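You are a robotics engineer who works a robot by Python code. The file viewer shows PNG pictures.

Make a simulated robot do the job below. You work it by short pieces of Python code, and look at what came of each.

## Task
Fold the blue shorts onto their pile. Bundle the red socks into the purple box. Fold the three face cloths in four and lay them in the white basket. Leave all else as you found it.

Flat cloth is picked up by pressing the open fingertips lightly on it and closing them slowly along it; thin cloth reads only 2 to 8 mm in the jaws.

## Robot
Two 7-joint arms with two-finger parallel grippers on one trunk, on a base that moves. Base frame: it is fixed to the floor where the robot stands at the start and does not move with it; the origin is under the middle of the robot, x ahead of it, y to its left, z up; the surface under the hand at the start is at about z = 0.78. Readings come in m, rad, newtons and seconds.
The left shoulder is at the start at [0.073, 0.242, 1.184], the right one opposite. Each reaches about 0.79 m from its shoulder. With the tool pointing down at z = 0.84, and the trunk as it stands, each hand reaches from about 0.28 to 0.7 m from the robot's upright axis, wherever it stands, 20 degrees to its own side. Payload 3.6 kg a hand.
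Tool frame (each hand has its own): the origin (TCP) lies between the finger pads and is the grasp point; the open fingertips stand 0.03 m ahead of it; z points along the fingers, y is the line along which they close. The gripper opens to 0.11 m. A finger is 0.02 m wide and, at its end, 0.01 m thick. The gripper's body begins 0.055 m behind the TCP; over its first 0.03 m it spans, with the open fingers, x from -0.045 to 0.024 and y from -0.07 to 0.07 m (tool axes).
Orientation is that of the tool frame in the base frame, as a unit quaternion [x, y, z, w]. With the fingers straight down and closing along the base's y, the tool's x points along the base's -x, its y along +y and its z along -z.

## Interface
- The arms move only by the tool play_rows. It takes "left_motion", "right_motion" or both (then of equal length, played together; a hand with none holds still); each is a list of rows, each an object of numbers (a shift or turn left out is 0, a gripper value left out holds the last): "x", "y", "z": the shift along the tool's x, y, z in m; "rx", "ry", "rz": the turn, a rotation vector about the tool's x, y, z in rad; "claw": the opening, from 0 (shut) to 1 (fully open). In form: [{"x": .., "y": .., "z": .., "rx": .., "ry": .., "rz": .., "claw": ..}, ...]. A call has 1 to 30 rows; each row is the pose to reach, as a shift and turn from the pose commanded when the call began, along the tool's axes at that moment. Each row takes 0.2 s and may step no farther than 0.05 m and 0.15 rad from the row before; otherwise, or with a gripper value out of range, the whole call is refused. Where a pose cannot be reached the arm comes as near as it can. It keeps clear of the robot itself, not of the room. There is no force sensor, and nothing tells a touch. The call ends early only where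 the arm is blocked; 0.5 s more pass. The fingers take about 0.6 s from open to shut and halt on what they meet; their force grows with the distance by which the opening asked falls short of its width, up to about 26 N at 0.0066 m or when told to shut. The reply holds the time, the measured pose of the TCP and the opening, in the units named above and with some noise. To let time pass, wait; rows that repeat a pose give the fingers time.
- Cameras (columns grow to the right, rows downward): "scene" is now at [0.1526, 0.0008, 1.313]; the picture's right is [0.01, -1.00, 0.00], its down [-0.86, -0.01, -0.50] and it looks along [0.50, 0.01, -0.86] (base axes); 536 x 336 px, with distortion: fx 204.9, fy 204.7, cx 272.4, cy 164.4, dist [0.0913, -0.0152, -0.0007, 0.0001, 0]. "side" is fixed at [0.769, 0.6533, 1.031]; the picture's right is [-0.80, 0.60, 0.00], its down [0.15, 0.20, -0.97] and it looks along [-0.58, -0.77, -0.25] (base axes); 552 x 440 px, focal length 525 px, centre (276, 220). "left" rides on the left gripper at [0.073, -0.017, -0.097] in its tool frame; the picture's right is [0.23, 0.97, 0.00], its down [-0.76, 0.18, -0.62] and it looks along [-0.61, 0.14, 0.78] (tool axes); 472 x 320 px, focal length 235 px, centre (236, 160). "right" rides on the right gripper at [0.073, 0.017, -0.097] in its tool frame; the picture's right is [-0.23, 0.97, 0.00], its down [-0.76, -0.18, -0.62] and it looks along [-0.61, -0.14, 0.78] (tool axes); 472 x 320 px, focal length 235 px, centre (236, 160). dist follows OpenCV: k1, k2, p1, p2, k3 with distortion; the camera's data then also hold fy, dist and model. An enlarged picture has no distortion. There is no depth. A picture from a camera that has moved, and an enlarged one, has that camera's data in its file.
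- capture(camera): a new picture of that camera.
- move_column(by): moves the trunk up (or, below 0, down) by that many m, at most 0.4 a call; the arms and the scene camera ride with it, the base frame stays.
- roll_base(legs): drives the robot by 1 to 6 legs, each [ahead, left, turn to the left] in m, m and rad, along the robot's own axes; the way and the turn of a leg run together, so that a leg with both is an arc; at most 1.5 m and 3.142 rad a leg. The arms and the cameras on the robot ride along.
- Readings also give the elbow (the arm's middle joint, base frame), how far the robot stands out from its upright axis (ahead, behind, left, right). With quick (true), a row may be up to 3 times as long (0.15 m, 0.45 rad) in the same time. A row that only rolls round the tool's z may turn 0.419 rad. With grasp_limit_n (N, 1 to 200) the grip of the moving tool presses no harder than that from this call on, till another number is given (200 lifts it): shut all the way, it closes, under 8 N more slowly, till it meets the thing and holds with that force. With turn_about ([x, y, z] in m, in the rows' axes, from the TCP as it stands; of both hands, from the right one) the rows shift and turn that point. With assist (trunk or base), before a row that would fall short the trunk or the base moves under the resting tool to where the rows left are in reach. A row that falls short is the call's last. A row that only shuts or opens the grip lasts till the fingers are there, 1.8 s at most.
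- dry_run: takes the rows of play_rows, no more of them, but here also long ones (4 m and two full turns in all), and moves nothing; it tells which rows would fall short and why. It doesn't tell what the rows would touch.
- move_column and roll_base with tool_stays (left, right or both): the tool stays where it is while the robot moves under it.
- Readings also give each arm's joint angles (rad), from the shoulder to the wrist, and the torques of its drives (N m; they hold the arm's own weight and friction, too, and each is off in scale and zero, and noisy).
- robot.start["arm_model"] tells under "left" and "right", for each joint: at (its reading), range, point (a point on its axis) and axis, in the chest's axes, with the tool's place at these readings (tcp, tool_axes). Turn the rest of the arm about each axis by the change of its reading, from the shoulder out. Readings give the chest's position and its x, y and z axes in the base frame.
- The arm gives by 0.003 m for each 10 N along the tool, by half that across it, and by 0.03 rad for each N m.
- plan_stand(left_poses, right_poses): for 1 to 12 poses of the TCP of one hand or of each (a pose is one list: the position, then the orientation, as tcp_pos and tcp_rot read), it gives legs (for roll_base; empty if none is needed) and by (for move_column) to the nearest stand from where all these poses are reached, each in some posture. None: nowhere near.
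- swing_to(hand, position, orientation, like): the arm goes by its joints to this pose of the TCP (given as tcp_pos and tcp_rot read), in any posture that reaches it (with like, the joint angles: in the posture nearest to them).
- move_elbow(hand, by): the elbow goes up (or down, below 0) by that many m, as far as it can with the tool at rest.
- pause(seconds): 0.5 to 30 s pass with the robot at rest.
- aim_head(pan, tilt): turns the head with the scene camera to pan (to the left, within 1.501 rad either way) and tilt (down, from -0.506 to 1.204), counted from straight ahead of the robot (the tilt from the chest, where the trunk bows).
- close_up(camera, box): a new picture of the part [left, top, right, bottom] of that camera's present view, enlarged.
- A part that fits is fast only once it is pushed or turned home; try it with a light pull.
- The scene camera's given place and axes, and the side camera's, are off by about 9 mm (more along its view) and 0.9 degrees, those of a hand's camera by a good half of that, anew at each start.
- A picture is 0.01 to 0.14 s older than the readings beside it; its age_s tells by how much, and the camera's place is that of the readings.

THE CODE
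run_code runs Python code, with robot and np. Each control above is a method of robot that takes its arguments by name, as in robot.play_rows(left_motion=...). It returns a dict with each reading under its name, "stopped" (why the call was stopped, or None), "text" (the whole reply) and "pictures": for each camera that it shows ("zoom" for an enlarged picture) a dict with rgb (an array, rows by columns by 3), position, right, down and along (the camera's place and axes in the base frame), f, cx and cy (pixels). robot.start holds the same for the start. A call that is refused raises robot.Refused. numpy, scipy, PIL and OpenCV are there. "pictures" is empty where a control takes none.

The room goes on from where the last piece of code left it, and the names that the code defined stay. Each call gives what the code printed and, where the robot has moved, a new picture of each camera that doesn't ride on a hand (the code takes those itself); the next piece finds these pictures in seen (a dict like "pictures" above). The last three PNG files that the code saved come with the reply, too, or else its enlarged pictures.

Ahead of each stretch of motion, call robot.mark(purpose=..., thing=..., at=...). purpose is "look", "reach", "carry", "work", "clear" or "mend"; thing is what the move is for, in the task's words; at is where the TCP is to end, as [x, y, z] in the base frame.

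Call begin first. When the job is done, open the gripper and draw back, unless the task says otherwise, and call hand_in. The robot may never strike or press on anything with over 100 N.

Request:
begin()

```text
The code runs in /workdir/runs/start0.
time: 0.0
left_tcp_pos: [0.4296, 0.143, 0.966]
left_tcp_rot: [-0.001, 1.0, 0.001, -0.001]
left_gripper_width: 0.1099
left_joint angles: [1.534, 0.677, -1.44, 2.014, 2.119, -2.019, 1.995]
left_joint torques: [15.58, 0.8, 7.73, 0.95, -0.08, -0.02, -0.15]
left_elbow: [0.3291, 0.4148, 1.1416]
right_tcp_pos: [0.3754, -0.1702, 1.02]
right_tcp_rot: [0.002, 1.0, 0.001, 0.0]
right_gripper_width: 0.1099
right_joint angles: [1.637, 0.817, -1.382, 2.253, -2.253, 2.107, -2.426]
right_joint torques: [12.82, 0.31, 6.16, 0.25, 0.14, -0.1, -0.13]
right_elbow: [0.3056, -0.4531, 1.1729]
trunk travel left (down, up): [-0.3, 0.463]
robot x, y, heading: [0.002, -0.0013, -0.002]
stands out: [0.486, 0.273, 0.479, 0.516]
chest position: [0.0523, -0.0006, 1.1869]
chest axes: [[0.989, 0.0, -0.148], [0.0, 1.0, 0.0], [0.148, 0.0, 0.989]]
head pan, tilt: [0.01, 1.04]
at 0 s; pictures: scene, side
```

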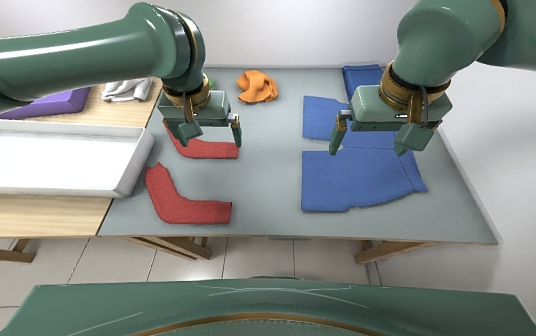

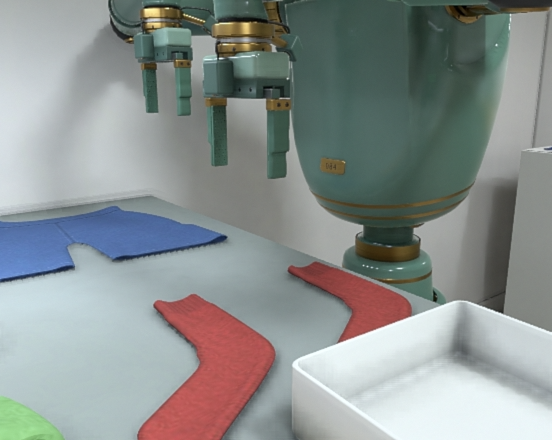

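```python
from PIL import Image
import cv2
print(robot.start.keys())
for k,v in robot.start['pictures'].items():
    print(k,{a:b for a,b in v.items() if a!='rgb'})
print(robot.start['arm_model'])
def save(p,name,s=1):
    im=Image.fromarray(p['rgb'])
    if s!=1: im=im.resize((int(im.width*s),int(im.height*s)),Image.LANCZOS)
    im.save(name)
r=robot.capture(camera='left'); save(r['pictures']['left'],'l.png',2)
r2=robot.capture(camera='right'); save(r2['pictures']['right'],'r.png',2)
r3=robot.capture(camera='scene'); save(r3['pictures']['scene'],'s.png',2.5)
print(r['text'])
```

```text
dict_keys(['stopped', 'text', 'time', 'left_tcp_pos', 'left_tcp_rot', 'left_gripper_width', 'left_joint angles', 'left_joint torques', 'left_elbow', 'right_tcp_pos', 'right_tcp_rot', 'right_gripper_width', 'right_joint angles', 'right_joint torques', 'right_elbow', 'trunk travel left (down, up)', 'robot x, y, heading', 'stands out', 'chest position', 'chest axes', 'head pan, tilt', 'pictures', 'arm_model'])
scene {'position': array([1.526e-01, 8.000e-04, 1.313e+00]), 'right': array([ 0.0113, -0.9999,  0.    ]), 'down': array([-0.8631, -0.0097, -0.5049]), 'along': array([ 0.5049,  0.0057, -0.8632]), 'f': 204.9, 'cx': 272.4, 'cy': 164.4, 'fy': 204.7, 'dist': array([ 0.0913, -0.0152, -0.0007,  0.0001,  0.    ]), 'model': 'radial', 'age_s': 0.033}
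right {'position': array([ 0.3017, -0.1521,  1.1173]), 'right': array([0.2301, 0.9731, 0.0012]), 'down': array([ 0.7612, -0.1807,  0.6229]), 'along': array([ 0.6064, -0.1425, -0.7823]), 'f': 235.3, 'cx': 236.0, 'cy': 160.0, 'age_s': 0.052}
left {'position': array([0.357 , 0.1256, 1.0643]), 'right': array([-2.281e-01,  9.736e-01, -6.000e-04]), 'down': array([0.7618, 0.1789, 0.6226]), 'along': array([ 0.6064,  0.1415, -0.7825]), 'f': 235.3, 'cx': 236.0, 'cy': 160.0, 'age_s': 0.023}
side {'position': array([0.769 , 0.6533, 1.031 ]), 'right': array([-0.7978,  0.6029,  0.    ]), 'down': array([ 0.148 ,  0.1959, -0.9694]), 'along': array([-0.5845, -0.7734, -0.2455]), 'f': 525.2, 'cx': 276.0, 'cy': 220.0, 'age_s': 0.025}
{'left': {'at': [1.53449, 0.67789, -1.43955, 2.01428, 2.11953, -2.01865, 1.99509], 'range': [[-1.15192, 2.96706], [-0.40143, 2.56563], [-2.56563, 2.56563], [0.03491, 2.51327], [-2.86234, 2.86234], [-2.86234, 2.86234], [-3.00197, 3.00197]], 'point': [[0.0193, 0.1737, 0.0002], [0.0193, 0.2417, 0.0002], [0.0922, 0.3004, -0.0024], [0.2804, 0.4149, -0.0053], [0.3301, 0.3327, 0.0054], [0.3754, 0.1434, 0.027], [0.3836, 0.1434, -0.0274]], 'axis': [[0.0, -1.0, 0.0], [0.0357, 0.0, 0.9994], [-0.7784, -0.6272, 0.0278], [0.0466, -0.1019, -0.9937], [-0.2315, 0.9666, -0.11], [-0.8548, 0.3558, 0.3779], [-0.1479, 0.0, 0.989]], 'slides': [False, False, False, False, False, False, False], 'tcp': [0.4035, 0.1434, -0.1609], 'tool_axes': [[-0.989, -0.0009, -0.1479], [-0.0009, 1.0, -0.0002], [0.1479, 0.0, -0.989]]}, 'right': {'at': [1.63782, 0.81681, -1.38317, 2.25339, -2.25305, 2.10696, -2.42548], 'range': [[-1.15192, 2.96706], [-0.40143, 2.56563], [-2.56563, 2.56563], [0.03491, 2.51327], [-2.86234, 2.86234], [-2.86234, 2.86234], [-3.00197, 3.00197]], 'point': [[0.0193, -0.1737, 0.0002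], [0.0193, -0.2417, 0.0002], [0.0833, -0.3099, 0.0045], [0.2529, -0.4495, 0.0215], [0.2918, -0.3631, 0.0409], [0.314, -0.1709, 0.0708], [0.3222, -0.1708, 0.0165]], 'axis': [[0.0, -1.0, 0.0], [0.0676, 0.0, -0.9977], [0.683, -0.7289, 0.0463], [-0.2021, -0.1277, 0.971], [0.1138, 0.9817, 0.1528], [-0.4865, 0.6558, -0.5773], [0.1477, 0.0015, -0.989]], 'slides': [False, False, False, False, False, False, False], 'tcp': [0.3421, -0.1706, -0.1171], 'tool_axes': [[-0.989, 0.0031, -0.1477], [0.0028, 1.0, 0.002], [0.1477, 0.0015, -0.989]]}}
taken
at 0 s; pictures: l.png, r.png, s.png
```

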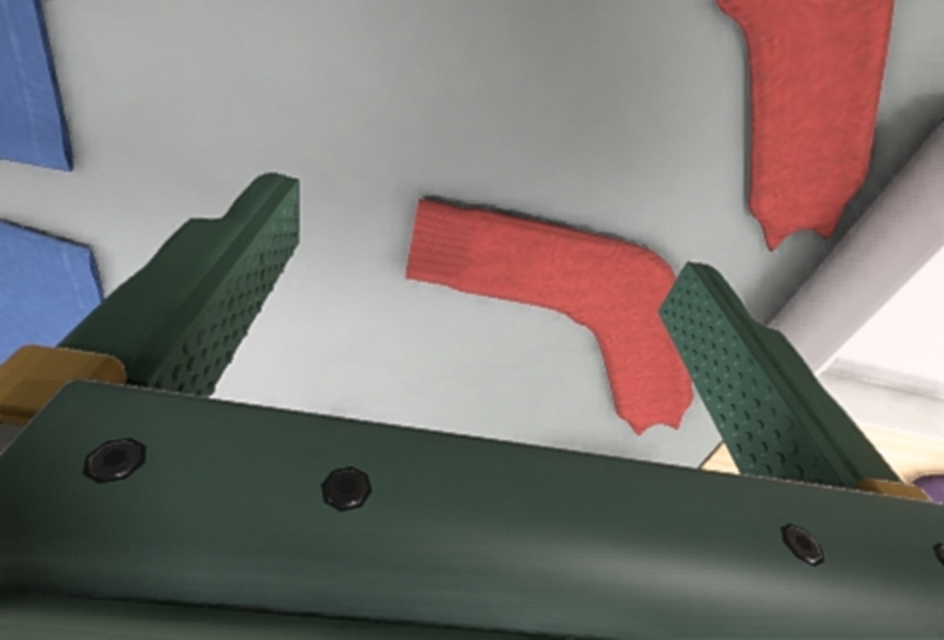

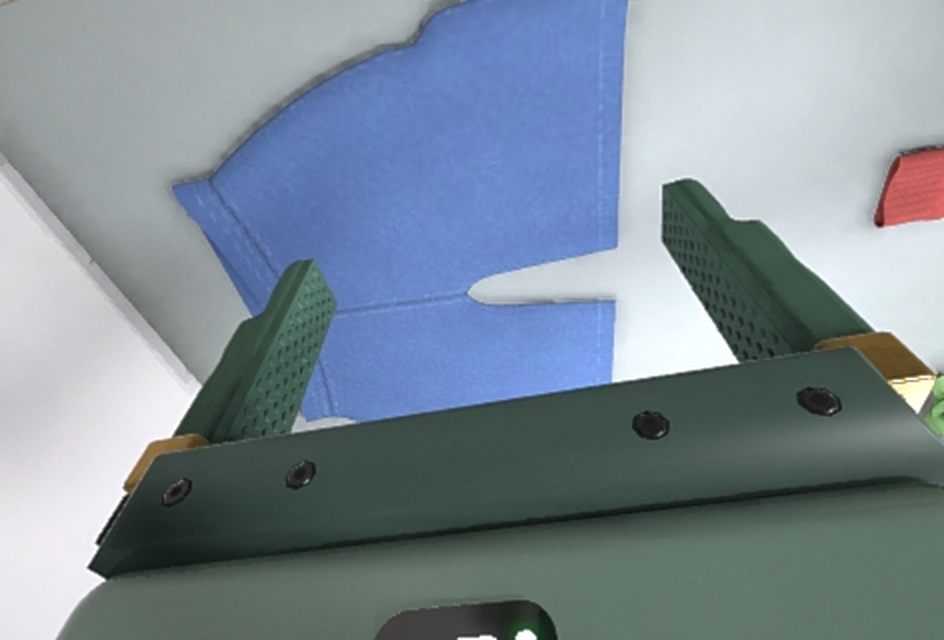

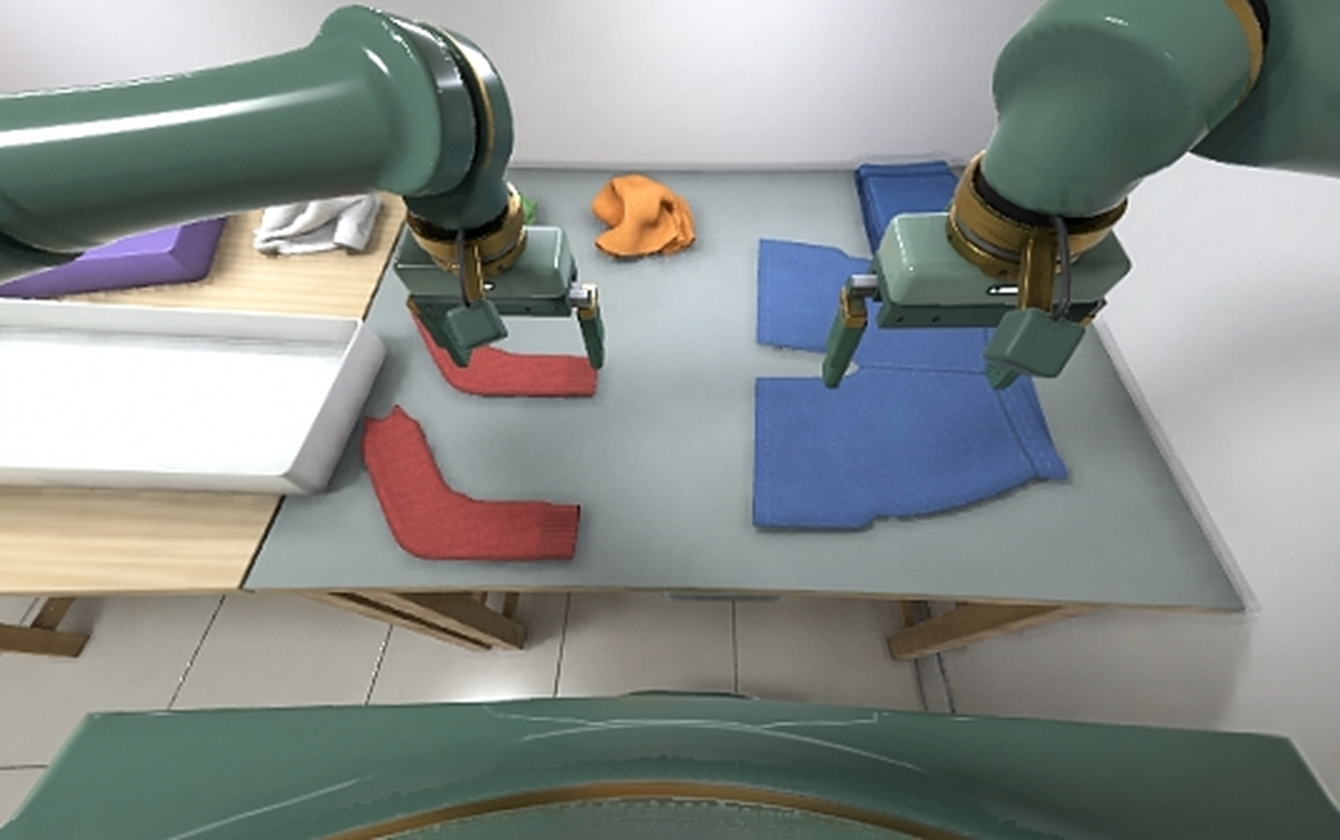

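```python
def zoom(cam,box,name):
    r=robot.close_up(camera=cam,box=box); p=r['pictures']['zoom']; save(p,name); return p
z1=zoom('scene',[180,40,330,140],'z1.png')
z2=zoom('scene',[290,40,470,160],'z2.png')
z3=zoom('scene',[0,50,190,210],'z3.png')
print(z1['rgb'].shape,{a:b for a,b in z1.items() if a!='rgb'})
```

```text
(332, 536, 3) {'position': array([1.526e-01, 8.000e-04, 1.313e+00]), 'right': array([ 0.0113, -0.9999,  0.    ]), 'down': array([-0.8631, -0.0097, -0.5049]), 'along': array([ 0.5049,  0.0057, -0.8632]), 'f': 703.0, 'cx': 325.6, 'cy': 413.9, 'age_s': 0.033}
at 0 s; pictures: z1.png, z2.png, z3.png
```

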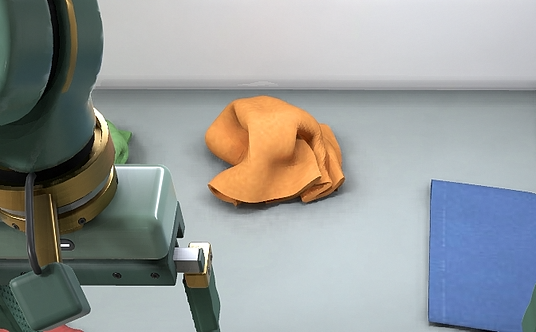

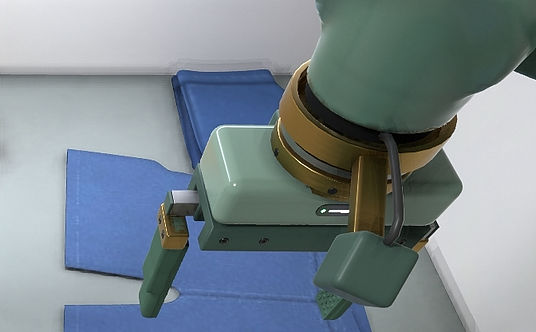

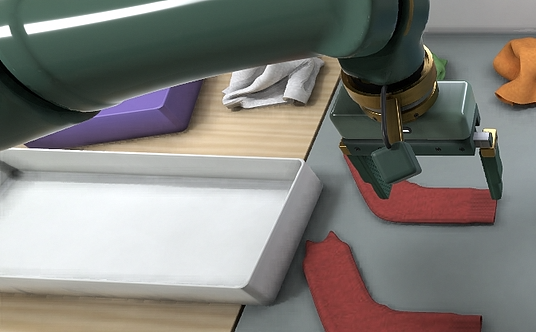

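```python
from scipy.spatial.transform import Rotation as R
def proj(p,P):
    P=np.asarray(P,float); d=P-p['position']
    x=d@p['right'];y=d@p['down'];z=d@p['along']
    a=x/z;b=y/z
    if 'dist' in p and p['dist'] is not None:
        k1,k2,p1,p2,k3=p['dist'];r2=a*a+b*b
        s=1+k1*r2+k2*r2*r2+k3*r2**3
        a,b=a*s+2*p1*a*b+p2*(r2+2*a*a),b*s+p1*(r2+2*b*b)+2*p2*a*b
        bad=r2>3.2
    else: bad=np.zeros_like(z,bool)
    u=p['f']*a+p['cx'];v=p.get('fy',p['f'])*b+p['cy']
    u=np.where((z<=0)|bad,-1e3,u)
    return np.stack([u,v],-1)
def ray(p,u,v):
    if 'dist' in p and p['dist'] is not None:
        K=np.array([[p['f'],0,p['cx']],[0,p.get('fy',p['f']),p['cy']],[0,0,1]])
        a,b=cv2.undistortPointsIter(np.array([[[u,v]]],float),K,np.array(p['dist']),None,None,(3,100,1e-9))[0,0]
    else: a=(u-p['cx'])/p['f'];b=(v-p['cy'])/p['f']
    d=a*p['right']+b*p['down']+p['along'];return d/np.linalg.norm(d)
def hit(p,u,v,z=0.78):
    d=ray(p,u,v);return p['position']+d*(z-p['position'][2])/d[2]
def tri(obs):
    A=np.zeros((3,3));b=np.zeros(3)
    for p,u,v in obs:
        d=ray(p,u,v);M=np.eye(3)-np.outer(d,d);A+=M;b+=M@p['position']
    P=np.linalg.solve(A,b)
    return P,[float(np.linalg.norm(np.cross(P-p['position'],ray(p,u,v)))) for p,u,v in obs]
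def top(p,name,xr=(0.15,1.0),yr=(-0.7,0.9),z=0.78,res=0.00125,grid=0.1,pts=None):
    xs=np.arange(xr[1],xr[0],-res);ys=np.arange(yr[1],yr[0],-res)
    X,Y=np.meshgrid(xs,ys,indexing='ij')
    uv=proj(p,np.stack([X,Y,np.full_like(X,z)],-1)).astype(np.float32)
    im=cv2.remap(p['rgb'],uv[...,0]-0.5*0,uv[...,1],cv2.INTER_CUBIC)
    raw=im.copy()
    if grid:
        ov=im.copy()
        for x in np.arange(np.ceil(xr[0]/grid)*grid,xr[1],grid):
            i=int(round((xr[1]-x)/res));cv2.line(ov,(0,i),(im.shape[1],i),(255,255,0),1)
        for y in np.arange(np.ceil(yr[0]/grid)*grid,yr[1],grid):
            j=int(round((yr[1]-y)/res));cv2.line(ov,(j,0),(j,im.shape[0]),(255,255,0),1)
        im=cv2.addWeighted(ov,0.35,im,0.65,0)
        for x in np.arange(np.ceil(xr[0]/grid)*grid,xr[1],grid):
            i=int(round((xr[1]-x)/res));cv2.putText(im,'%.2f'%x,(2,i-2),0,0.42,(255,0,0),1)
        for y in np.arange(np.ceil(yr[0]/grid)*grid,yr[1],grid):
            j=int(round((yr[1]-y)/res));cv2.putText(im,'%.2f'%y,(j+2,12),0,0.42,(255,0,0),1)
    if pts is not None:
        for q in pts:
            cv2.circle(im,(int(round((yr[1]-q[1])/res)),int(round((xr[1]-q[0])/res))),3,(255,0,255),-1)
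    if name: Image.fromarray(im).save(name)
    return raw
S0=r3['pictures']['scene'];L0=r['pictures']['left'];R0=r2['pictures']['right']
top(S0,'t.png')
top(L0,'tl.png',xr=(0.2,0.8),yr=(-0.3,0.5),res=0.001)
top(R0,'tr.png',xr=(0.2,0.8),yr=(-0.6,0.2),res=0.001)
```

```text
at 0 s; pictures: t.png, tl.png, tr.png
```

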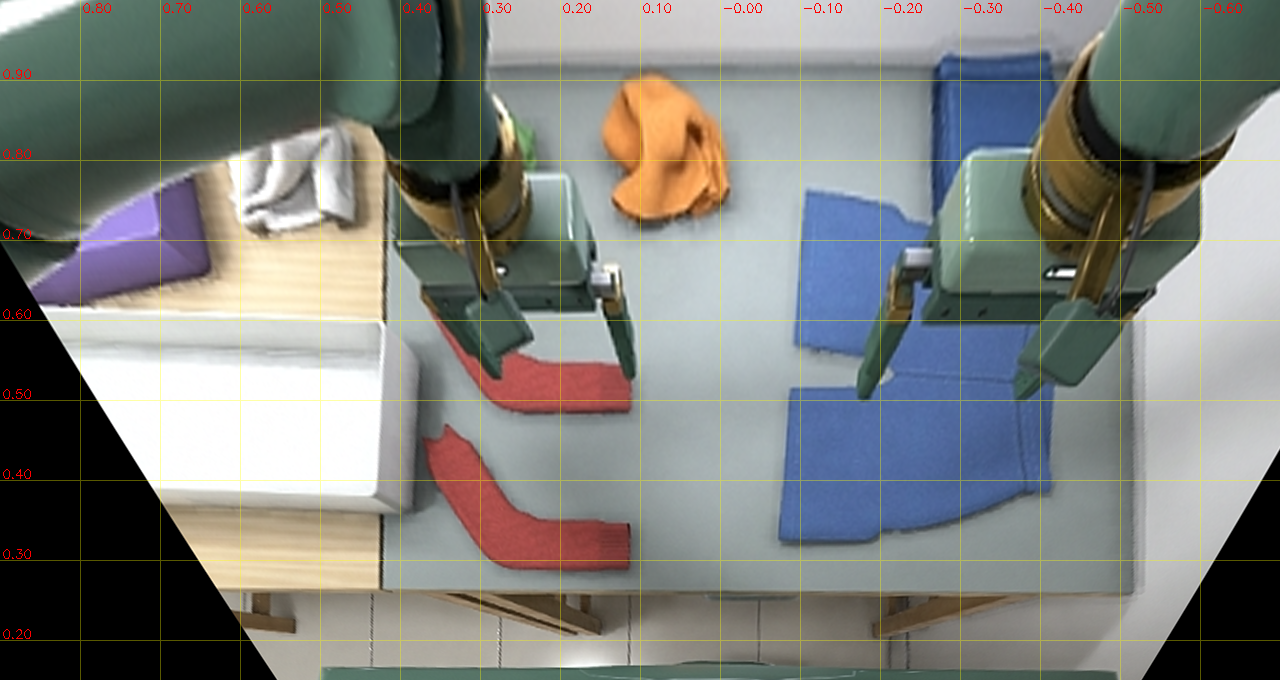

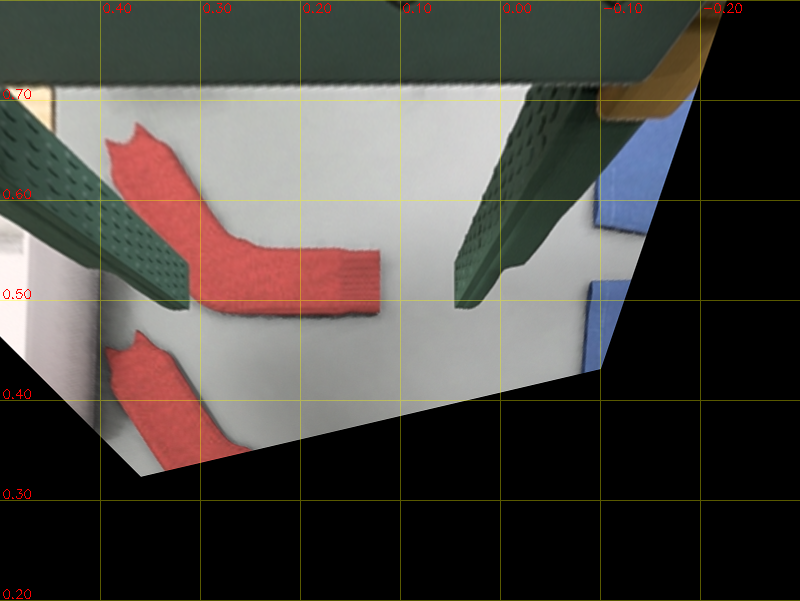

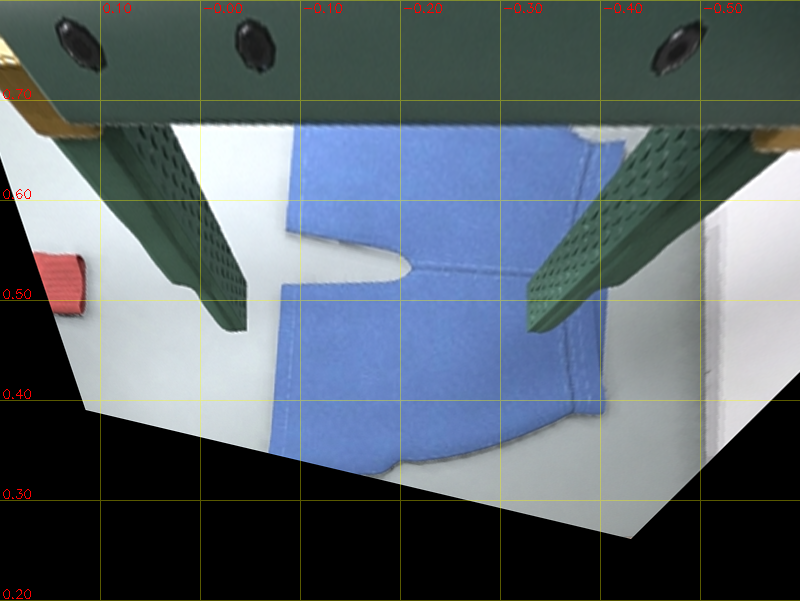

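```python
import time
SD=robot.capture(camera='side')['pictures']['side']
zs=zoom('side',[0,180,280,330],'z1.png')
zs2=zoom('scene',[280,130,440,230],'z2.png')
zs3=zoom('scene',[130,120,260,240],'z3.png')
for P in [[0.76,-0.11,0.81],[0.66,-0.41,0.81],[0.82,-0.34,0.85],[0.9,-0.34,0.85],[0.33,-0.09,0.81]]:
    q=robot.plan_stand(right_poses=[P+[0,1,0,0]])
    print(P,q['text'])
print(q)
```

```text
[0.76, -0.11, 0.81] legs: [[0.075, 0.0, 0.0], [0.0, 0.0, 0.524]]
by: -0.1
[0.66, -0.41, 0.81] legs: [[0.15, -0.15, 0.0]]
by: 0.0
[0.82, -0.34, 0.85] legs: [[0.15, -0.15, 0.0], [0.0, 0.0, 1.047]]
by: 0.0
[0.9, -0.34, 0.85] legs: [[0.15, -0.225, 0.0], [0.0, 0.0, 1.047]]
by: 0.0
[0.33, -0.09, 0.81] legs: []
by: 0.0
{'stopped': None, 'text': 'legs: []\nby: 0.0', 'legs': [], 'by': 0.0, 'pictures': {}}
at 0 s; pictures: scene, side, z1.png, z2.png, z3.png
```

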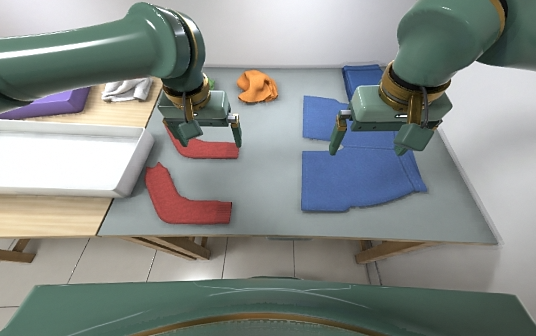

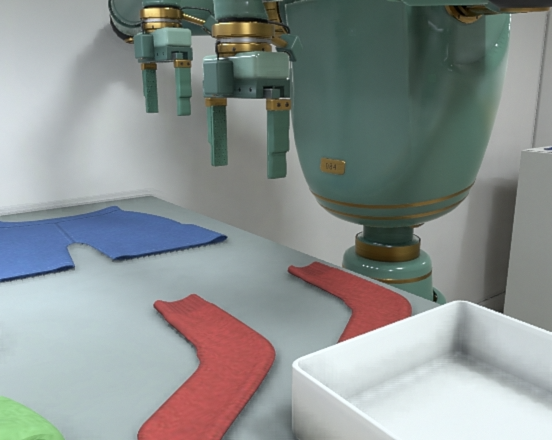

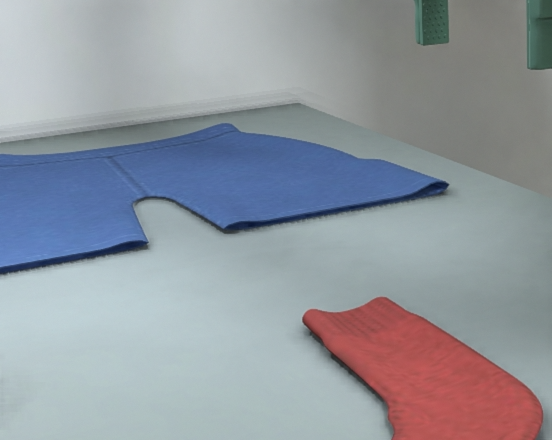

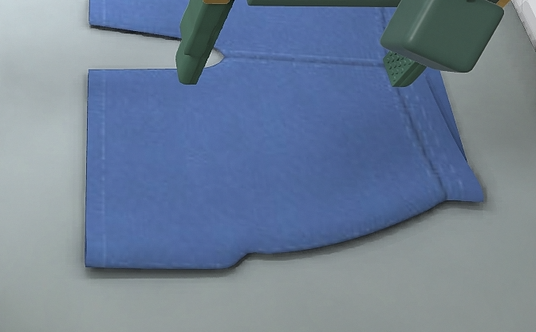

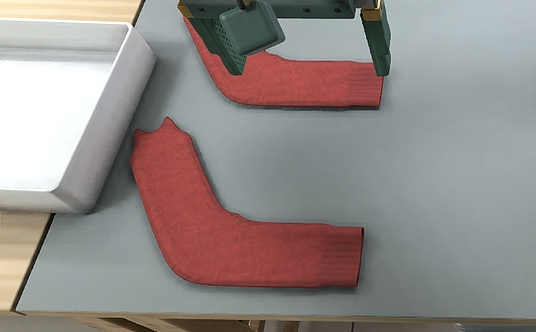

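```python
from scipy.spatial.transform import Slerp
AM=robot.start['arm_model']
ST=dict(robot.start)
CMD={h:[np.array(ST[h+'_tcp_pos']),R.from_quat([0,1,0,0])] for h in('left','right')}
CLAW={'left':1.0,'right':1.0}
def ori(yaw=0,tilt=0,tdir=0):
    """fingers down, closing line turned by yaw (deg) from base y; then fingers leaned by tilt toward heading tdir"""
    Rr=R.from_euler('z',yaw,degrees=True)*R.from_quat([0,1,0,0])
    a=np.radians(tdir); ax=np.array([np.sin(a),-np.cos(a),0])
    return R.from_rotvec(ax*np.radians(tilt))*Rr
print(ori(0,30,0).apply([0,0,1]))
def row(h,P,Q,c=None):
    p0,q0=CMD[h]
    d=q0.inv().apply(np.asarray(P)-p0); rv=(q0.inv()*Q).as_rotvec()
    o=dict(x=float(d[0]),y=float(d[1]),z=float(d[2]),rx=float(rv[0]),ry=float(rv[1]),rz=float(rv[2]))
    if c is not None:o['claw']=float(np.clip(c,0,1))
    return o
for P,Q in [([0.76,-0.11,0.81],ori()),([0.66,-0.41,0.81],ori()),([0.66,-0.41,0.81],ori(0,30,-15)),([0.82,-0.34,0.85],ori(0,40,0)),([0.9,-0.34,0.85],ori(0,45,0))]:
    print(P,robot.dry_run(right_motion=[row('right',P,Q)])['text'],'\n')
```

```text
[ 0.5        0.        -0.8660254]
[0.76, -0.11, 0.81] right hand would fall short: row 1 (row 1: joint 7 at its end (1 is at the shoulder); short by 0.144 m and 0.0 rad; the last pose is in reach with the trunk moved by -0.25 m; with assist the robot looks for a place from which the rows are in reach) 

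[0.66, -0.41, 0.81] right hand would fall short: row 1 (row 1: joint 7 at its end (1 is at the shoulder); short by 0.139 m and 0.0 rad; the last pose is in reach with the trunk moved by -0.15 m; with assist the robot looks for a place from which the rows are in reach) 

[0.66, -0.41, 0.81] every row is in reach 

[0.82, -0.34, 0.85] right hand would fall short: row 1 (row 1: joint 7 at its end (1 is at the shoulder); short by 0.088 m and 0.122 rad; the last pose is in reach with the trunk moved by -0.2 m; with assist the robot looks for a place from which the rows are in reach) 

[0.9, -0.34, 0.85] right hand would fall short: row 1 (row 1: joint 7 at its end (1 is at the shoulder); short by 0.166 m and 0.227 rad; the last pose is in reach with the trunk moved by -0.25 m; with assist the robot looks for a place from which the rows are in reach)
at 0 s; pictures: scene, side
```

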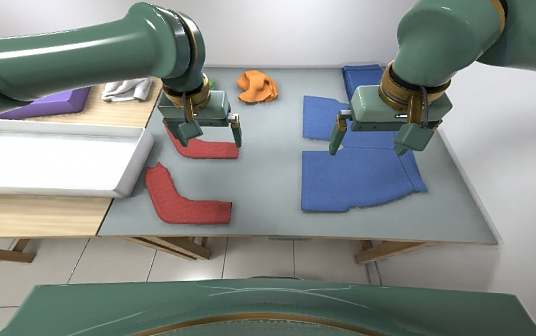

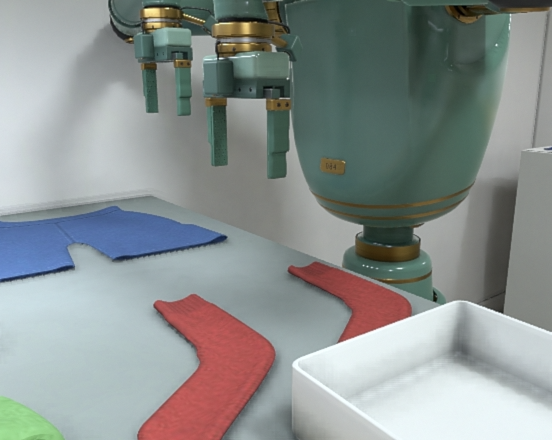

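```python
im=cv2.resize(SD['rgb'],None,fx=2,fy=2,interpolation=cv2.INTER_CUBIC)
for z in np.arange(0.6,1.1,0.1):
    for x in [0,0.1,0.2]:
        u,v=proj(SD,[x,0,z])*2; cv2.circle(im,(int(u),int(v)),3,(255,0,0),-1); cv2.putText(im,'%.1f,%.1f'%(x,z),(int(u)+4,int(v)),0,0.4,(255,255,0),1)
Image.fromarray(im).save('a.png')
# table height
print(tri([(SD,227,237),(S0,753/2.5,527/2.5)]))
print(tri([(R0,617/2,246/2),(S0,756/2.5,378/2.5),(L0,72/2,169/2)]))
print(tri([(R0,615/2,300/2),(S0,756/2.5,344/2.5),(L0,91/2,246/2),(SD,75,265)]))
print(tri([(L0,421/2,197/2),(S0,595/2.5,394/2.5),(R0,899/2,155/2)]))
def fk(h,q,chest=None):
    m=AM[h]; Rr=np.eye(3);t=np.zeros(3);axs=[];pts=[]
    for i in range(7):
        a=np.array(m['axis'][i]);a=a/np.linalg.norm(a);p=np.array(m['point'][i])
        axs.append(Rr@a);pts.append(Rr@p+t)
        Ri=R.from_rotvec(a*(q[i]-m['at'][i])).as_matrix()
        t=Rr@(p-Ri@p)+t;Rr=Rr@Ri
    P=Rr@np.array(m['tcp'])+t;M=Rr@np.array(m['tool_axes']).T
    cp,ca=chest if chest is not None else (np.array(ST['chest position']),np.array(ST['chest axes']).T)
    return ca@P+cp,ca@M,np.array(axs)@ca.T,np.array(pts)@ca.T+cp
for h in('left','right'):
    P,M,a,p=fk(h,ST[h+'_joint angles']);print(P,M,p)
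```

```text
(array([ 0.3218202 , -0.07333392,  0.7860611 ]), [0.0011155158908825228, 0.0011155158908824638])
(array([ 0.5110288 , -0.08464705,  0.78726505]), [0.002205043330564513, 0.0038805586831775333, 0.002709956133192002])
(array([ 0.56756919, -0.08870243,  0.78392209]), [0.0029481819357617296, 0.004438579320242659, 0.002680111331932659, 0.0011216646894998566])
(array([0.48739115, 0.11720403, 0.77930403]), [0.00514892953824603, 0.006983382320114544, 0.0021284272525962395])
[0.42748016 0.14261416 0.9677486 ] [[-1.00001058e+00 -3.17832971e-05 -2.62301030e-04]
 [-1.22474379e-05  1.00000027e+00  6.15987536e-04]
 [ 2.62293641e-04  5.51314321e-04 -1.00000998e+00]] [[0.0714173  0.1731     1.1842414 ]
 [0.0714173  0.2411     1.1842414 ]
 [0.14317537 0.29973505 1.17083607]
 [0.32895967 0.41406619 1.13999172]
 [0.37964469 0.33183194 1.14316057]
 [0.42752951 0.14249712 1.15774046]
 [0.42757912 0.14253096 1.10272526]]
[ 0.37341545 -0.17117459  1.02052556] [[-9.99980145e-01  3.19914815e-03 -3.87817405e-04]
 [ 3.23349227e-03  9.99998036e-01  2.28905315e-03]
 [ 3.90569582e-04  2.35235603e-03 -9.99979074e-01]] [[ 0.0714173  -0.1743      1.1842414 ]
 [ 0.0714173  -0.2423      1.1842414 ]
 [ 0.13533248 -0.31051219  1.17897073]
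 [ 0.30554764 -0.45014896  1.17057924]
 [ 0.3469465  -0.3637863   1.18407745]
 [ 0.37345105 -0.17162445  1.21051716]
 [ 0.37351946 -0.17148118  1.15560095]]
at 0 s; pictures: a.png
```

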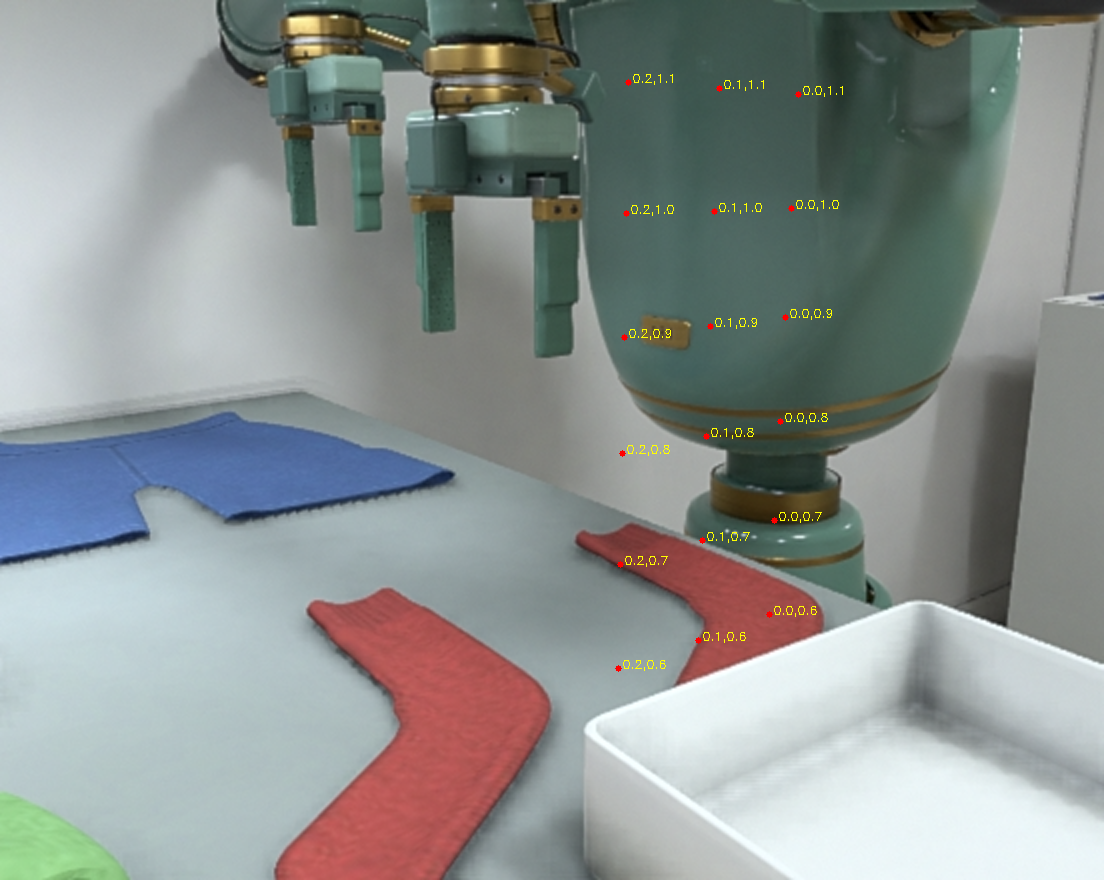

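```python
zp=zoom('scene',[325,55,405,115],'z1.png')
zw=zoom('scene',[340,200,536,320],'z2.png')
zs=zoom('side',[100,0,330,260],'z3.png')
for uv in [(912,602),(930,705),(928,602),(950,705)]:
    print(hit(S0,uv[0]/2.5,uv[1]/2.5,0.0),hit(S0,uv[0]/2.5,uv[1]/2.5,0.08))
print(hit(S0,1243/2.5,608/2.5),hit(S0,1100/2.5,325/2.5),hit(S0,1258/2.5,608/2.5))
```

```text
[ 0.39870686 -0.54686251  0.        ] [ 0.38371177 -0.51349389  0.08      ]
[ 0.19211468 -0.53484939  0.        ] [ 0.18970709 -0.50221272  0.08      ]
[ 4.00004674e-01 -5.83966825e-01  2.22044605e-16] [ 0.38493051 -0.54833747  0.08      ]
[ 1.93911466e-01 -5.76825920e-01 -2.22044605e-16] [ 0.19139439 -0.54163165  0.08      ]
[ 0.25960269 -0.51499046  0.78      ] [ 0.5960372  -0.52368727  0.78      ] [ 0.26017092 -0.52766387  0.78      ]
at 0 s; pictures: z1.png, z2.png, z3.png
```

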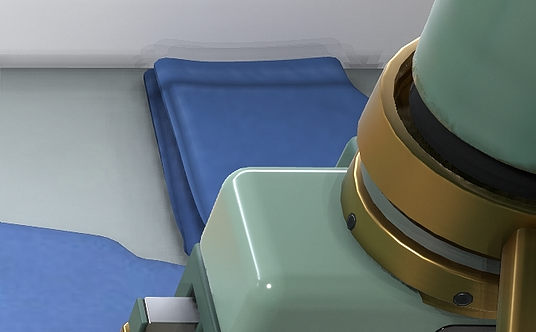

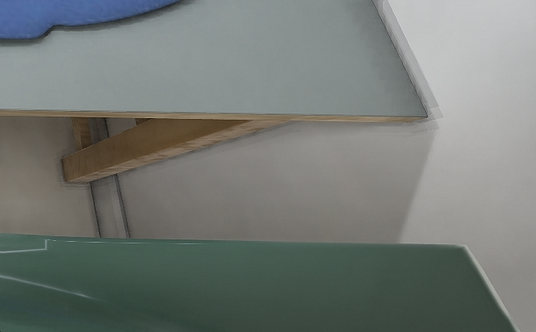

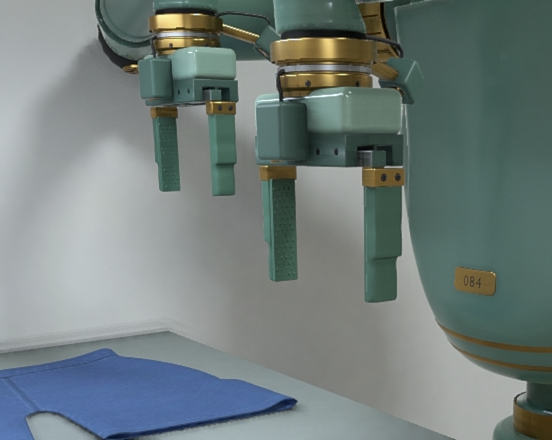

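```python
def rot(a,t):
    K=np.array([[0,-a[2],a[1]],[a[2],0,-a[0]],[-a[1],a[0],0]]);return np.eye(3)+np.sin(t)*K+(1-np.cos(t))*K@K
MD={h:dict(ax=[np.array(a)/np.linalg.norm(a) for a in AM[h]['axis']],pt=np.array(AM[h]['point']),at=np.array(AM[h]['at']),tcp=np.array(AM[h]['tcp']),ta=R.from_matrix(np.array(AM[h]['tool_axes']).T).as_matrix(),rg=np.array(AM[h]['range'])) for h in AM if h in('left','right')}
def chest_now(): return np.array(ST['chest position']),R.from_matrix(np.array(ST['chest axes']).T).as_matrix()
def chest_at(x,y,hd,z=1.1869,pitch=0.1485,fw=0.0503):
    Rz=R.from_euler('z',hd,degrees=True)
    return np.array([x,y,z])+Rz.apply([fw,0,0]),(Rz*R.from_euler('y',pitch)).as_matrix()
def fk(h,q,chest=None):
    m=MD[h];Rr=np.eye(3);t=np.zeros(3);axs=[];pts=[]
    for i in range(7):
        a=m['ax'][i];p=m['pt'][i];axs.append(Rr@a);pts.append(Rr@p+t)
        Ri=rot(a,q[i]-m['at'][i]);t=Rr@(p-Ri@p)+t;Rr=Rr@Ri
    cp,ca=chest if chest is not None else chest_now()
    return ca@(Rr@m['tcp']+t)+cp,ca@Rr@m['ta'],np.array(axs)@ca.T,np.array(pts)@ca.T+cp
def ik(h,P,Q,q0,chest=None,it=60,qn=None,clip=True):
    q=np.array(q0,float);M0=Q.as_matrix();rg=MD[h]['rg']
    for k in range(it):
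        p,M,a,pt=fk(h,q,chest)
        e=np.r_[P-p,0.3*R.from_matrix(M0@M.T).as_rotvec()]
        if np.linalg.norm(e)<2e-4 and (qn is None or k>15):break
        J=np.vstack([np.cross(a,p-pt).T,0.3*a.T])
        Ji=J.T@np.linalg.inv(J@J.T+1e-4*np.eye(6))
        d=Ji@e
        if qn is not None:d+=(np.eye(7)-Ji@J)@(qn-q)*0.5
        d*=min(1,0.3/np.abs(d).max());q+=d
        if clip:q=np.clip(q,rg[:,0],rg[:,1])
    return q,np.linalg.norm(e),pt[3]
def family(h,P,Q,chest=None,n=60,seed=0):
    rs=np.random.RandomState(seed);rg=MD[h]['rg'];out=[]
    for i in range(n):
        q0=rs.uniform(rg[:,0],rg[:,1])*0.6+0.4*MD[h]['at']
        q,e,el=ik(h,np.array(P),Q,q0,chest)
        if e<1e-3:out.append((q,el,np.minimum(q-rg[:,0],rg[:,1]-q).min()))
    out.sort(key=lambda o:o[1][2]);return out
np.set_printoptions(precision=3,suppress=True,linewidth=160)
for yaw in (0,90,-90):
    print('yaw',yaw)
    for q,el,m in family('right',[0.39,-0.385,0.81],ori(yaw),n=40):print(q,el,round(m,2))
```

```text
yaw 0
[ 0.412 -0.109  0.581  1.909  1.582  2.86   1.173] [ 0.176 -0.224  0.89 ] 0.0
[ 0.413 -0.111  0.582  1.909  1.579  2.86   1.171] [ 0.177 -0.224  0.89 ] 0.0
[ 0.24   0.279  0.256  1.909  1.561 -2.849  1.127] [ 0.127 -0.335  0.89 ] 0.01
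[ 0.665 -0.372  0.929  1.91   0.256 -2.414 -0.129] [ 0.234 -0.15   0.933] 0.03
[ 0.71  -0.401  0.986  1.909  0.162 -2.348 -0.22 ] [ 0.243 -0.143  0.942] 0.0
[ 0.613  1.203 -0.862  1.91  -2.494  1.618 -3.002] [ 0.148 -0.525  1.074] 0.0
[ 0.614  1.203 -0.863  1.91  -2.494  1.618 -3.002] [ 0.148 -0.525  1.074] 0.0
[ 0.614  1.203 -0.863  1.91  -2.494  1.618 -3.002] [ 0.148 -0.525  1.074] 0.0
[ 0.616  1.204 -0.866  1.91  -2.493  1.616 -3.002] [ 0.148 -0.526  1.074] 0.0
[ 0.617  1.204 -0.867  1.91  -2.492  1.616 -3.002] [ 0.148 -0.526  1.074] 0.0
[ 0.703  1.227 -0.977  1.91  -2.451  1.568 -2.966] [ 0.153 -0.528  1.084] 0.04
[ 0.728  1.232 -1.008  1.91  -2.441  1.556 -2.957] [ 0.154 -0.528  1.087] 0.05
[ 0.77   1.241 -1.061  1.91  -2.423  1.535 -2.941] [ 0.156 -0.529  1.091] 0.06
[ 0.857  1.254 -1.167  1.91  -2.391  1.496 -2.913] [ 0.16  -0.53   1.099] 0.09
[ 0.926  1.262 -1.251  1.91  -2.368  1.468 -2.893] [ 0.163 -0.531  1.104] 0.11
[ 1.34   1.272 -1.743  1.91  -2.246  1.311 -2.788] [ 0.181 -0.532  1.135] 0.21
[ 1.653  1.234 -2.123  1.91  -2.148  1.179 -2.708] [ 0.197 -0.529  1.161] 0.29
[ 1.812  1.191 -2.327  1.91  -2.084  1.091 -2.659] [ 0.208 -0.524  1.177] 0.24
[ 1.774 -0.335  2.278  1.909 -1.079 -1.061 -1.341] [ 0.374 -0.161  1.182] 0.07
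[ 1.98   1.109 -2.566  1.91  -1.987  0.955 -2.589] [ 0.226 -0.514  1.2  ] 0.0
[ 1.98   1.108 -2.566  1.91  -1.987  0.955 -2.589] [ 0.226 -0.514  1.2  ] 0.0
[ 1.98   1.108 -2.566  1.91   1.661 -0.954  1.06 ] [ 0.226 -0.514  1.2  ] 0.0
[-1.152  2.04   0.562  1.909 -1.98   0.945 -2.584] [ 0.227 -0.514  1.202] 0.0
[-1.152  2.041  0.562  1.909  1.662 -0.945  1.059] [ 0.227 -0.513  1.202] 0.0
[-1.087  2.097  0.454  1.909  1.672 -0.864  1.049] [ 0.238 -0.506  1.215] 0.06
yaw 90
[ 0.412 -0.11   0.581  1.91   1.582  2.859 -0.398] [ 0.176 -0.224  0.89 ] 0.0
[ 0.413 -0.111  0.583  1.91   1.579  2.861 -0.4  ] [ 0.177 -0.224  0.89 ] 0.0
[ 0.209  0.418  0.155  1.91   1.572 -2.675 -0.441] [ 0.118 -0.373  0.903] 0.19
[0.191 0.614 0.009 1.91  2.862 2.428 0.837] [ 0.111 -0.422  0.931] 0.0
[ 0.67  -0.376  0.936  1.91   0.245 -2.405 -1.712] [ 0.235 -0.149  0.934] 0.03
[ 0.191  0.648 -0.018  1.91   1.584 -2.386 -0.445] [ 0.111 -0.43   0.937] 0.48
[ 0.234  0.886 -0.237  1.91   1.594 -2.082 -0.451] [ 0.117 -0.48   0.985] 0.6
[ 0.264  0.952 -0.315  1.91  -2.862  1.996  1.369] [ 0.121 -0.491  1.   ] 0.0
[ 0.264  0.952 -0.315  1.91  -2.862  1.996  1.369] [ 0.121 -0.491  1.   ] 0.0
[ 0.302  1.008 -0.393  1.91   1.6   -1.92  -0.456] [ 0.125 -0.5    1.014] 0.6
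[ 0.991  1.268 -1.329  1.91   1.622 -1.442 -0.475] [ 0.166 -0.532  1.11 ] 0.6
[ 1.077  1.273 -1.431  1.91  -2.321  1.409  1.861] [ 0.169 -0.532  1.116] 0.54
[ 1.239  1.275 -1.624  1.91   1.628 -1.349 -0.48 ] [ 0.176 -0.532  1.128] 0.6
[ 1.378  1.27  -1.789  1.911 -2.235  1.297  1.934] [ 0.182 -0.532  1.138] 0.6
[ 1.646  1.236 -2.115  1.91  -2.15   1.182  2.003] [ 0.196 -0.529  1.16 ] 0.45
[ 1.935  1.137 -2.498  1.91  -2.018  0.998  2.103] [ 0.22  -0.518  1.193] 0.07
[ 1.83  -0.287  2.351  1.91   1.483  0.971 -0.333] [ 0.377 -0.174  1.198] 0.11
[ 1.98   1.108 -2.566  1.91   1.66  -0.954 -0.511] [ 0.226 -0.514  1.2  ] 0.0
[-1.152  2.04   0.562  1.91  -1.98   0.945  2.129] [ 0.227 -0.514  1.202] 0.0
[-1.152  2.04   0.562  1.91  -1.98   0.945  2.129] [ 0.227 -0.514  1.202] 0.0
[-1.042  2.15   0.37   1.91   1.683 -0.79  -0.532] [ 0.248 -0.498  1.226] 0.11
[ 1.947 -0.153  2.516  1.91   1.452  0.748 -0.303] [ 0.38  -0.212  1.232] 0.05
[ 1.98  -0.104  2.566  1.91   1.438  0.674 -0.289] [ 0.379 -0.225  1.241] 0.0
yaw -90
[ 0.191  0.614  0.009  1.91   2.862  2.428 -2.305] [ 0.111 -0.422  0.931] 0.0
[ 0.264  0.952 -0.315  1.91  -2.862  1.996 -1.774] [ 0.121 -0.491  1.   ] 0.0
[ 0.264  0.952 -0.315  1.91  -2.862  1.996 -1.774] [ 0.121 -0.491  1.   ] 0.0
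[ 0.264  0.952 -0.315  1.91  -2.862  1.996 -1.774] [ 0.121 -0.491  1.   ] 0.0
[ 0.264  0.952 -0.315  1.91  -2.862  1.996 -1.774] [ 0.121 -0.491  1.   ] 0.0
[ 0.279  0.978 -0.349  1.91  -2.825  1.961 -1.738] [ 0.122 -0.495  1.007] 0.04
[ 0.29   0.994 -0.372  1.91  -2.802  1.939 -1.716] [ 0.124 -0.498  1.011] 0.06
[ 0.317  1.028 -0.424  1.91  -2.753  1.892 -1.671] [ 0.126 -0.503  1.02 ] 0.11
[ 0.323  1.034 -0.434  1.91  -2.744  1.884 -1.663] [ 0.127 -0.504  1.021] 0.12
[ 0.395  1.099 -0.555  1.91  -2.652  1.791 -1.578] [ 0.133 -0.513  1.039] 0.21
[ 0.437  1.127 -0.62   1.91  -2.611  1.748 -1.54 ] [ 0.137 -0.517  1.048] 0.25
[ 0.457  1.138 -0.648  1.91  -2.595  1.73  -1.525] [ 0.138 -0.518  1.051] 0.27
[ 0.552  1.182 -0.781  1.91  -2.528  1.657 -1.464] [ 0.144 -0.523  1.066] 0.33
[ 0.657  1.216 -0.919  1.91  -2.472  1.593 -1.414] [ 0.15  -0.527  1.079] 0.39
[ 0.685  1.223 -0.955  1.91  -2.459  1.577 -1.402] [ 0.152 -0.528  1.082] 0.4
[ 0.86   1.255 -1.172  1.91  -2.39   1.495 -1.341] [ 0.16  -0.531  1.099] 0.47
[ 0.866  1.256 -1.179  1.91  -2.388  1.492 -1.339] [ 0.16  -0.531  1.099] 0.47
[ 1.101  1.274 -1.46   1.91  -2.314  1.4   -1.275] [ 0.17  -0.532  1.118] 0.55
[ 1.291  1.274 -1.685  1.91  -2.26   1.33  -1.229] [ 0.178 -0.532  1.132] 0.6
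[ 1.336  1.272 -1.738  1.91  -2.247  1.313 -1.219] [ 0.18  -0.532  1.135] 0.6
[ 1.347  1.271 -1.752  1.91  -2.244  1.309 -1.216] [ 0.181 -0.532  1.136] 0.6
[ 1.579  1.248 -2.032  1.91  -2.173  1.214 -1.158] [ 0.192 -0.53   1.154] 0.53
[ 1.691  1.226 -2.171  1.91  -2.134  1.16  -1.127] [ 0.199 -0.528  1.164] 0.39
[ 1.9    1.155 -2.448  1.91  -2.039  1.028 -1.055] [ 0.216 -0.52   1.188] 0.12
[ 1.981 -0.103  2.566  1.909 -1.359 -0.674  0.059] [ 0.379 -0.226  1.241] 0.0
at 0 s; pictures: none, as the robot has not moved
```

```python
def pose(h,st=None):
    st=st or ST;return np.array(st[h+'_tcp_pos']),R.from_quat(st[h+'_tcp_rot'])
out=[]
for h,boxes in (('left',[[110,70,190,130],[310,115,390,175]]),('right',[[110,115,190,175],[305,75,385,135]])):
    ims=[]
    for b in boxes:
        rr=robot.close_up(camera=h,box=b);p=rr['pictures']['zoom'];im=p['rgb'].copy()
        P,Q=pose(h)
        for sy in(-1,1):
            for sx in(-1,1):
                for yy in(0.055,0.065):
                    u,v=proj(p,P+Q.apply([sx*0.01,sy*yy,0.03]));cv2.circle(im,(int(u),int(v)),2,(255,0,0) if yy<0.06 else (255,255,0),-1)
        ims.append(im);print(h,im.shape,p['f'],p['cx'],p['cy'],Q.inv().apply(p['position']-P))
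    out.append(np.hstack(ims))
Image.fromarray(np.vstack(out)).save('a.png')
```

```text
left (320, 472, 3) 1254.9 694.7 480.0 [ 0.073 -0.017 -0.098]
left (320, 472, 3) 1254.9 -372.0 240.0 [ 0.073 -0.017 -0.098]
right (320, 472, 3) 1254.9 694.7 240.0 [ 0.074  0.018 -0.097]
right (320, 472, 3) 1254.9 -345.3 453.3 [ 0.074  0.018 -0.097]
at 0 s; pictures: a.png
```

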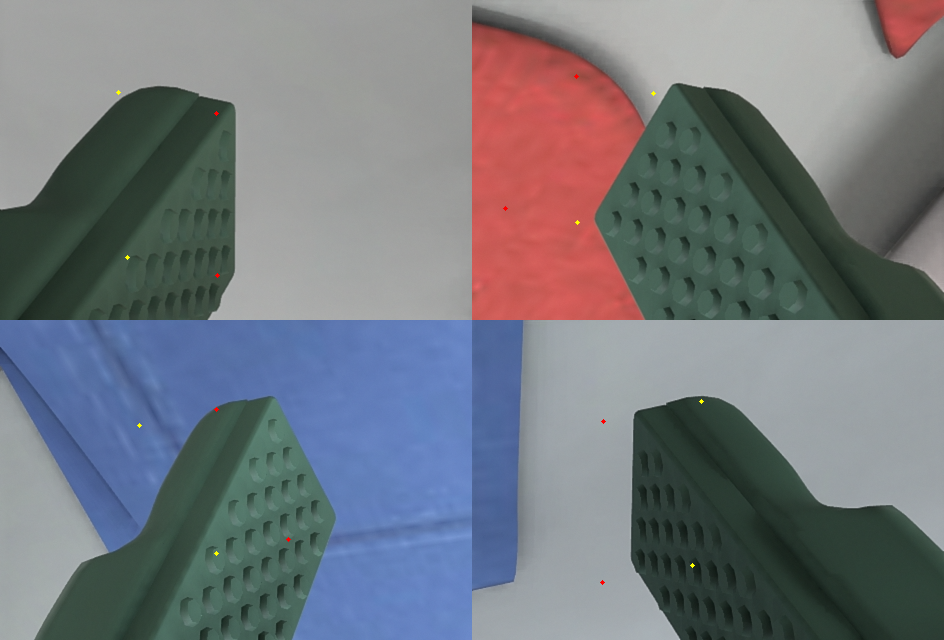

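```python
from scipy.optimize import least_squares
NOM={'left':(np.array([0.073,-0.017,-0.097]),None),'right':(np.array([0.073,0.017,-0.097]),None)}
for h,p in(('left',L0),('right',R0)):
    P,Q=pose(h);M=np.array([p['right'],p['down'],p['along']]).T
    print(h,Q.inv().apply(p['position']-P),Q.inv().as_matrix()@M)
    NOM[h]=(Q.inv().apply(p['position']-P),Q.inv().as_matrix()@M)
FO={'left':[((0.01,-0.055,0.03),(235-694.7,102-480)),((-0.01,-0.055,0.03),(235-694.7,273-480)),((0.01,0.055,0.03),(675-472+372,82-240)),((-0.01,0.055,0.03),(594-472+372,217-240))],
    'right':[((0.01,-0.055,0.03),(274-694.7,396-320-240)),((-0.01,-0.055,0.03),(336-694.7,519-320-240)),((0.01,0.055,0.03),(634-472+345.3,410-320-453.3)),((-0.01,0.055,0.03),(631-472+345.3,564-320-453.3))]}
CAL={}
for h in FO:
    def res(x):
        c=NOM[h][0]+x[:3];M=NOM[h][1]@R.from_rotvec(x[3:6]).as_matrix();o=[]
        for X,uv in FO[h]:
            X=np.array(X)*[1+x[6],1,1]
            d=M.T@(X-c);o+=list((1254.9*d[:2]/d[2]-uv)/3)
        return np.r_[o,x[:3]/0.004,x[3:6]/0.007,x[6]/0.05]
    s=least_squares(res,np.zeros(7));print(h,s.x*1000,res(s.x));CAL[h]=s.x[:6]
```

```text
left [ 0.073 -0.017 -0.098] [[ 0.226 -0.761 -0.608]
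 [ 0.974  0.179  0.139]
 [ 0.003 -0.624  0.782]]
right [ 0.074  0.018 -0.097] [[-0.226 -0.762 -0.607]
 [ 0.974 -0.176 -0.142]
 [ 0.001 -0.623  0.782]]
left [ -6.96   -4.39   10.235  -0.297  -4.021   1.86  -36.298] [ 0.118 -0.039  0.164 -0.048 -0.112 -0.217 -0.333  0.294 -1.74  -1.097  2.559 -0.042 -0.574  0.266 -0.726]
right [  1.822  -4.286  -4.972  -0.691  -2.763   1.625 -27.287] [-0.443 -0.285  0.249  0.17  -0.006  0.202  0.11  -0.04   0.455 -1.072 -1.243 -0.099 -0.395  0.232 -0.546]
at 0 s; pictures: none, as the robot has not moved
```

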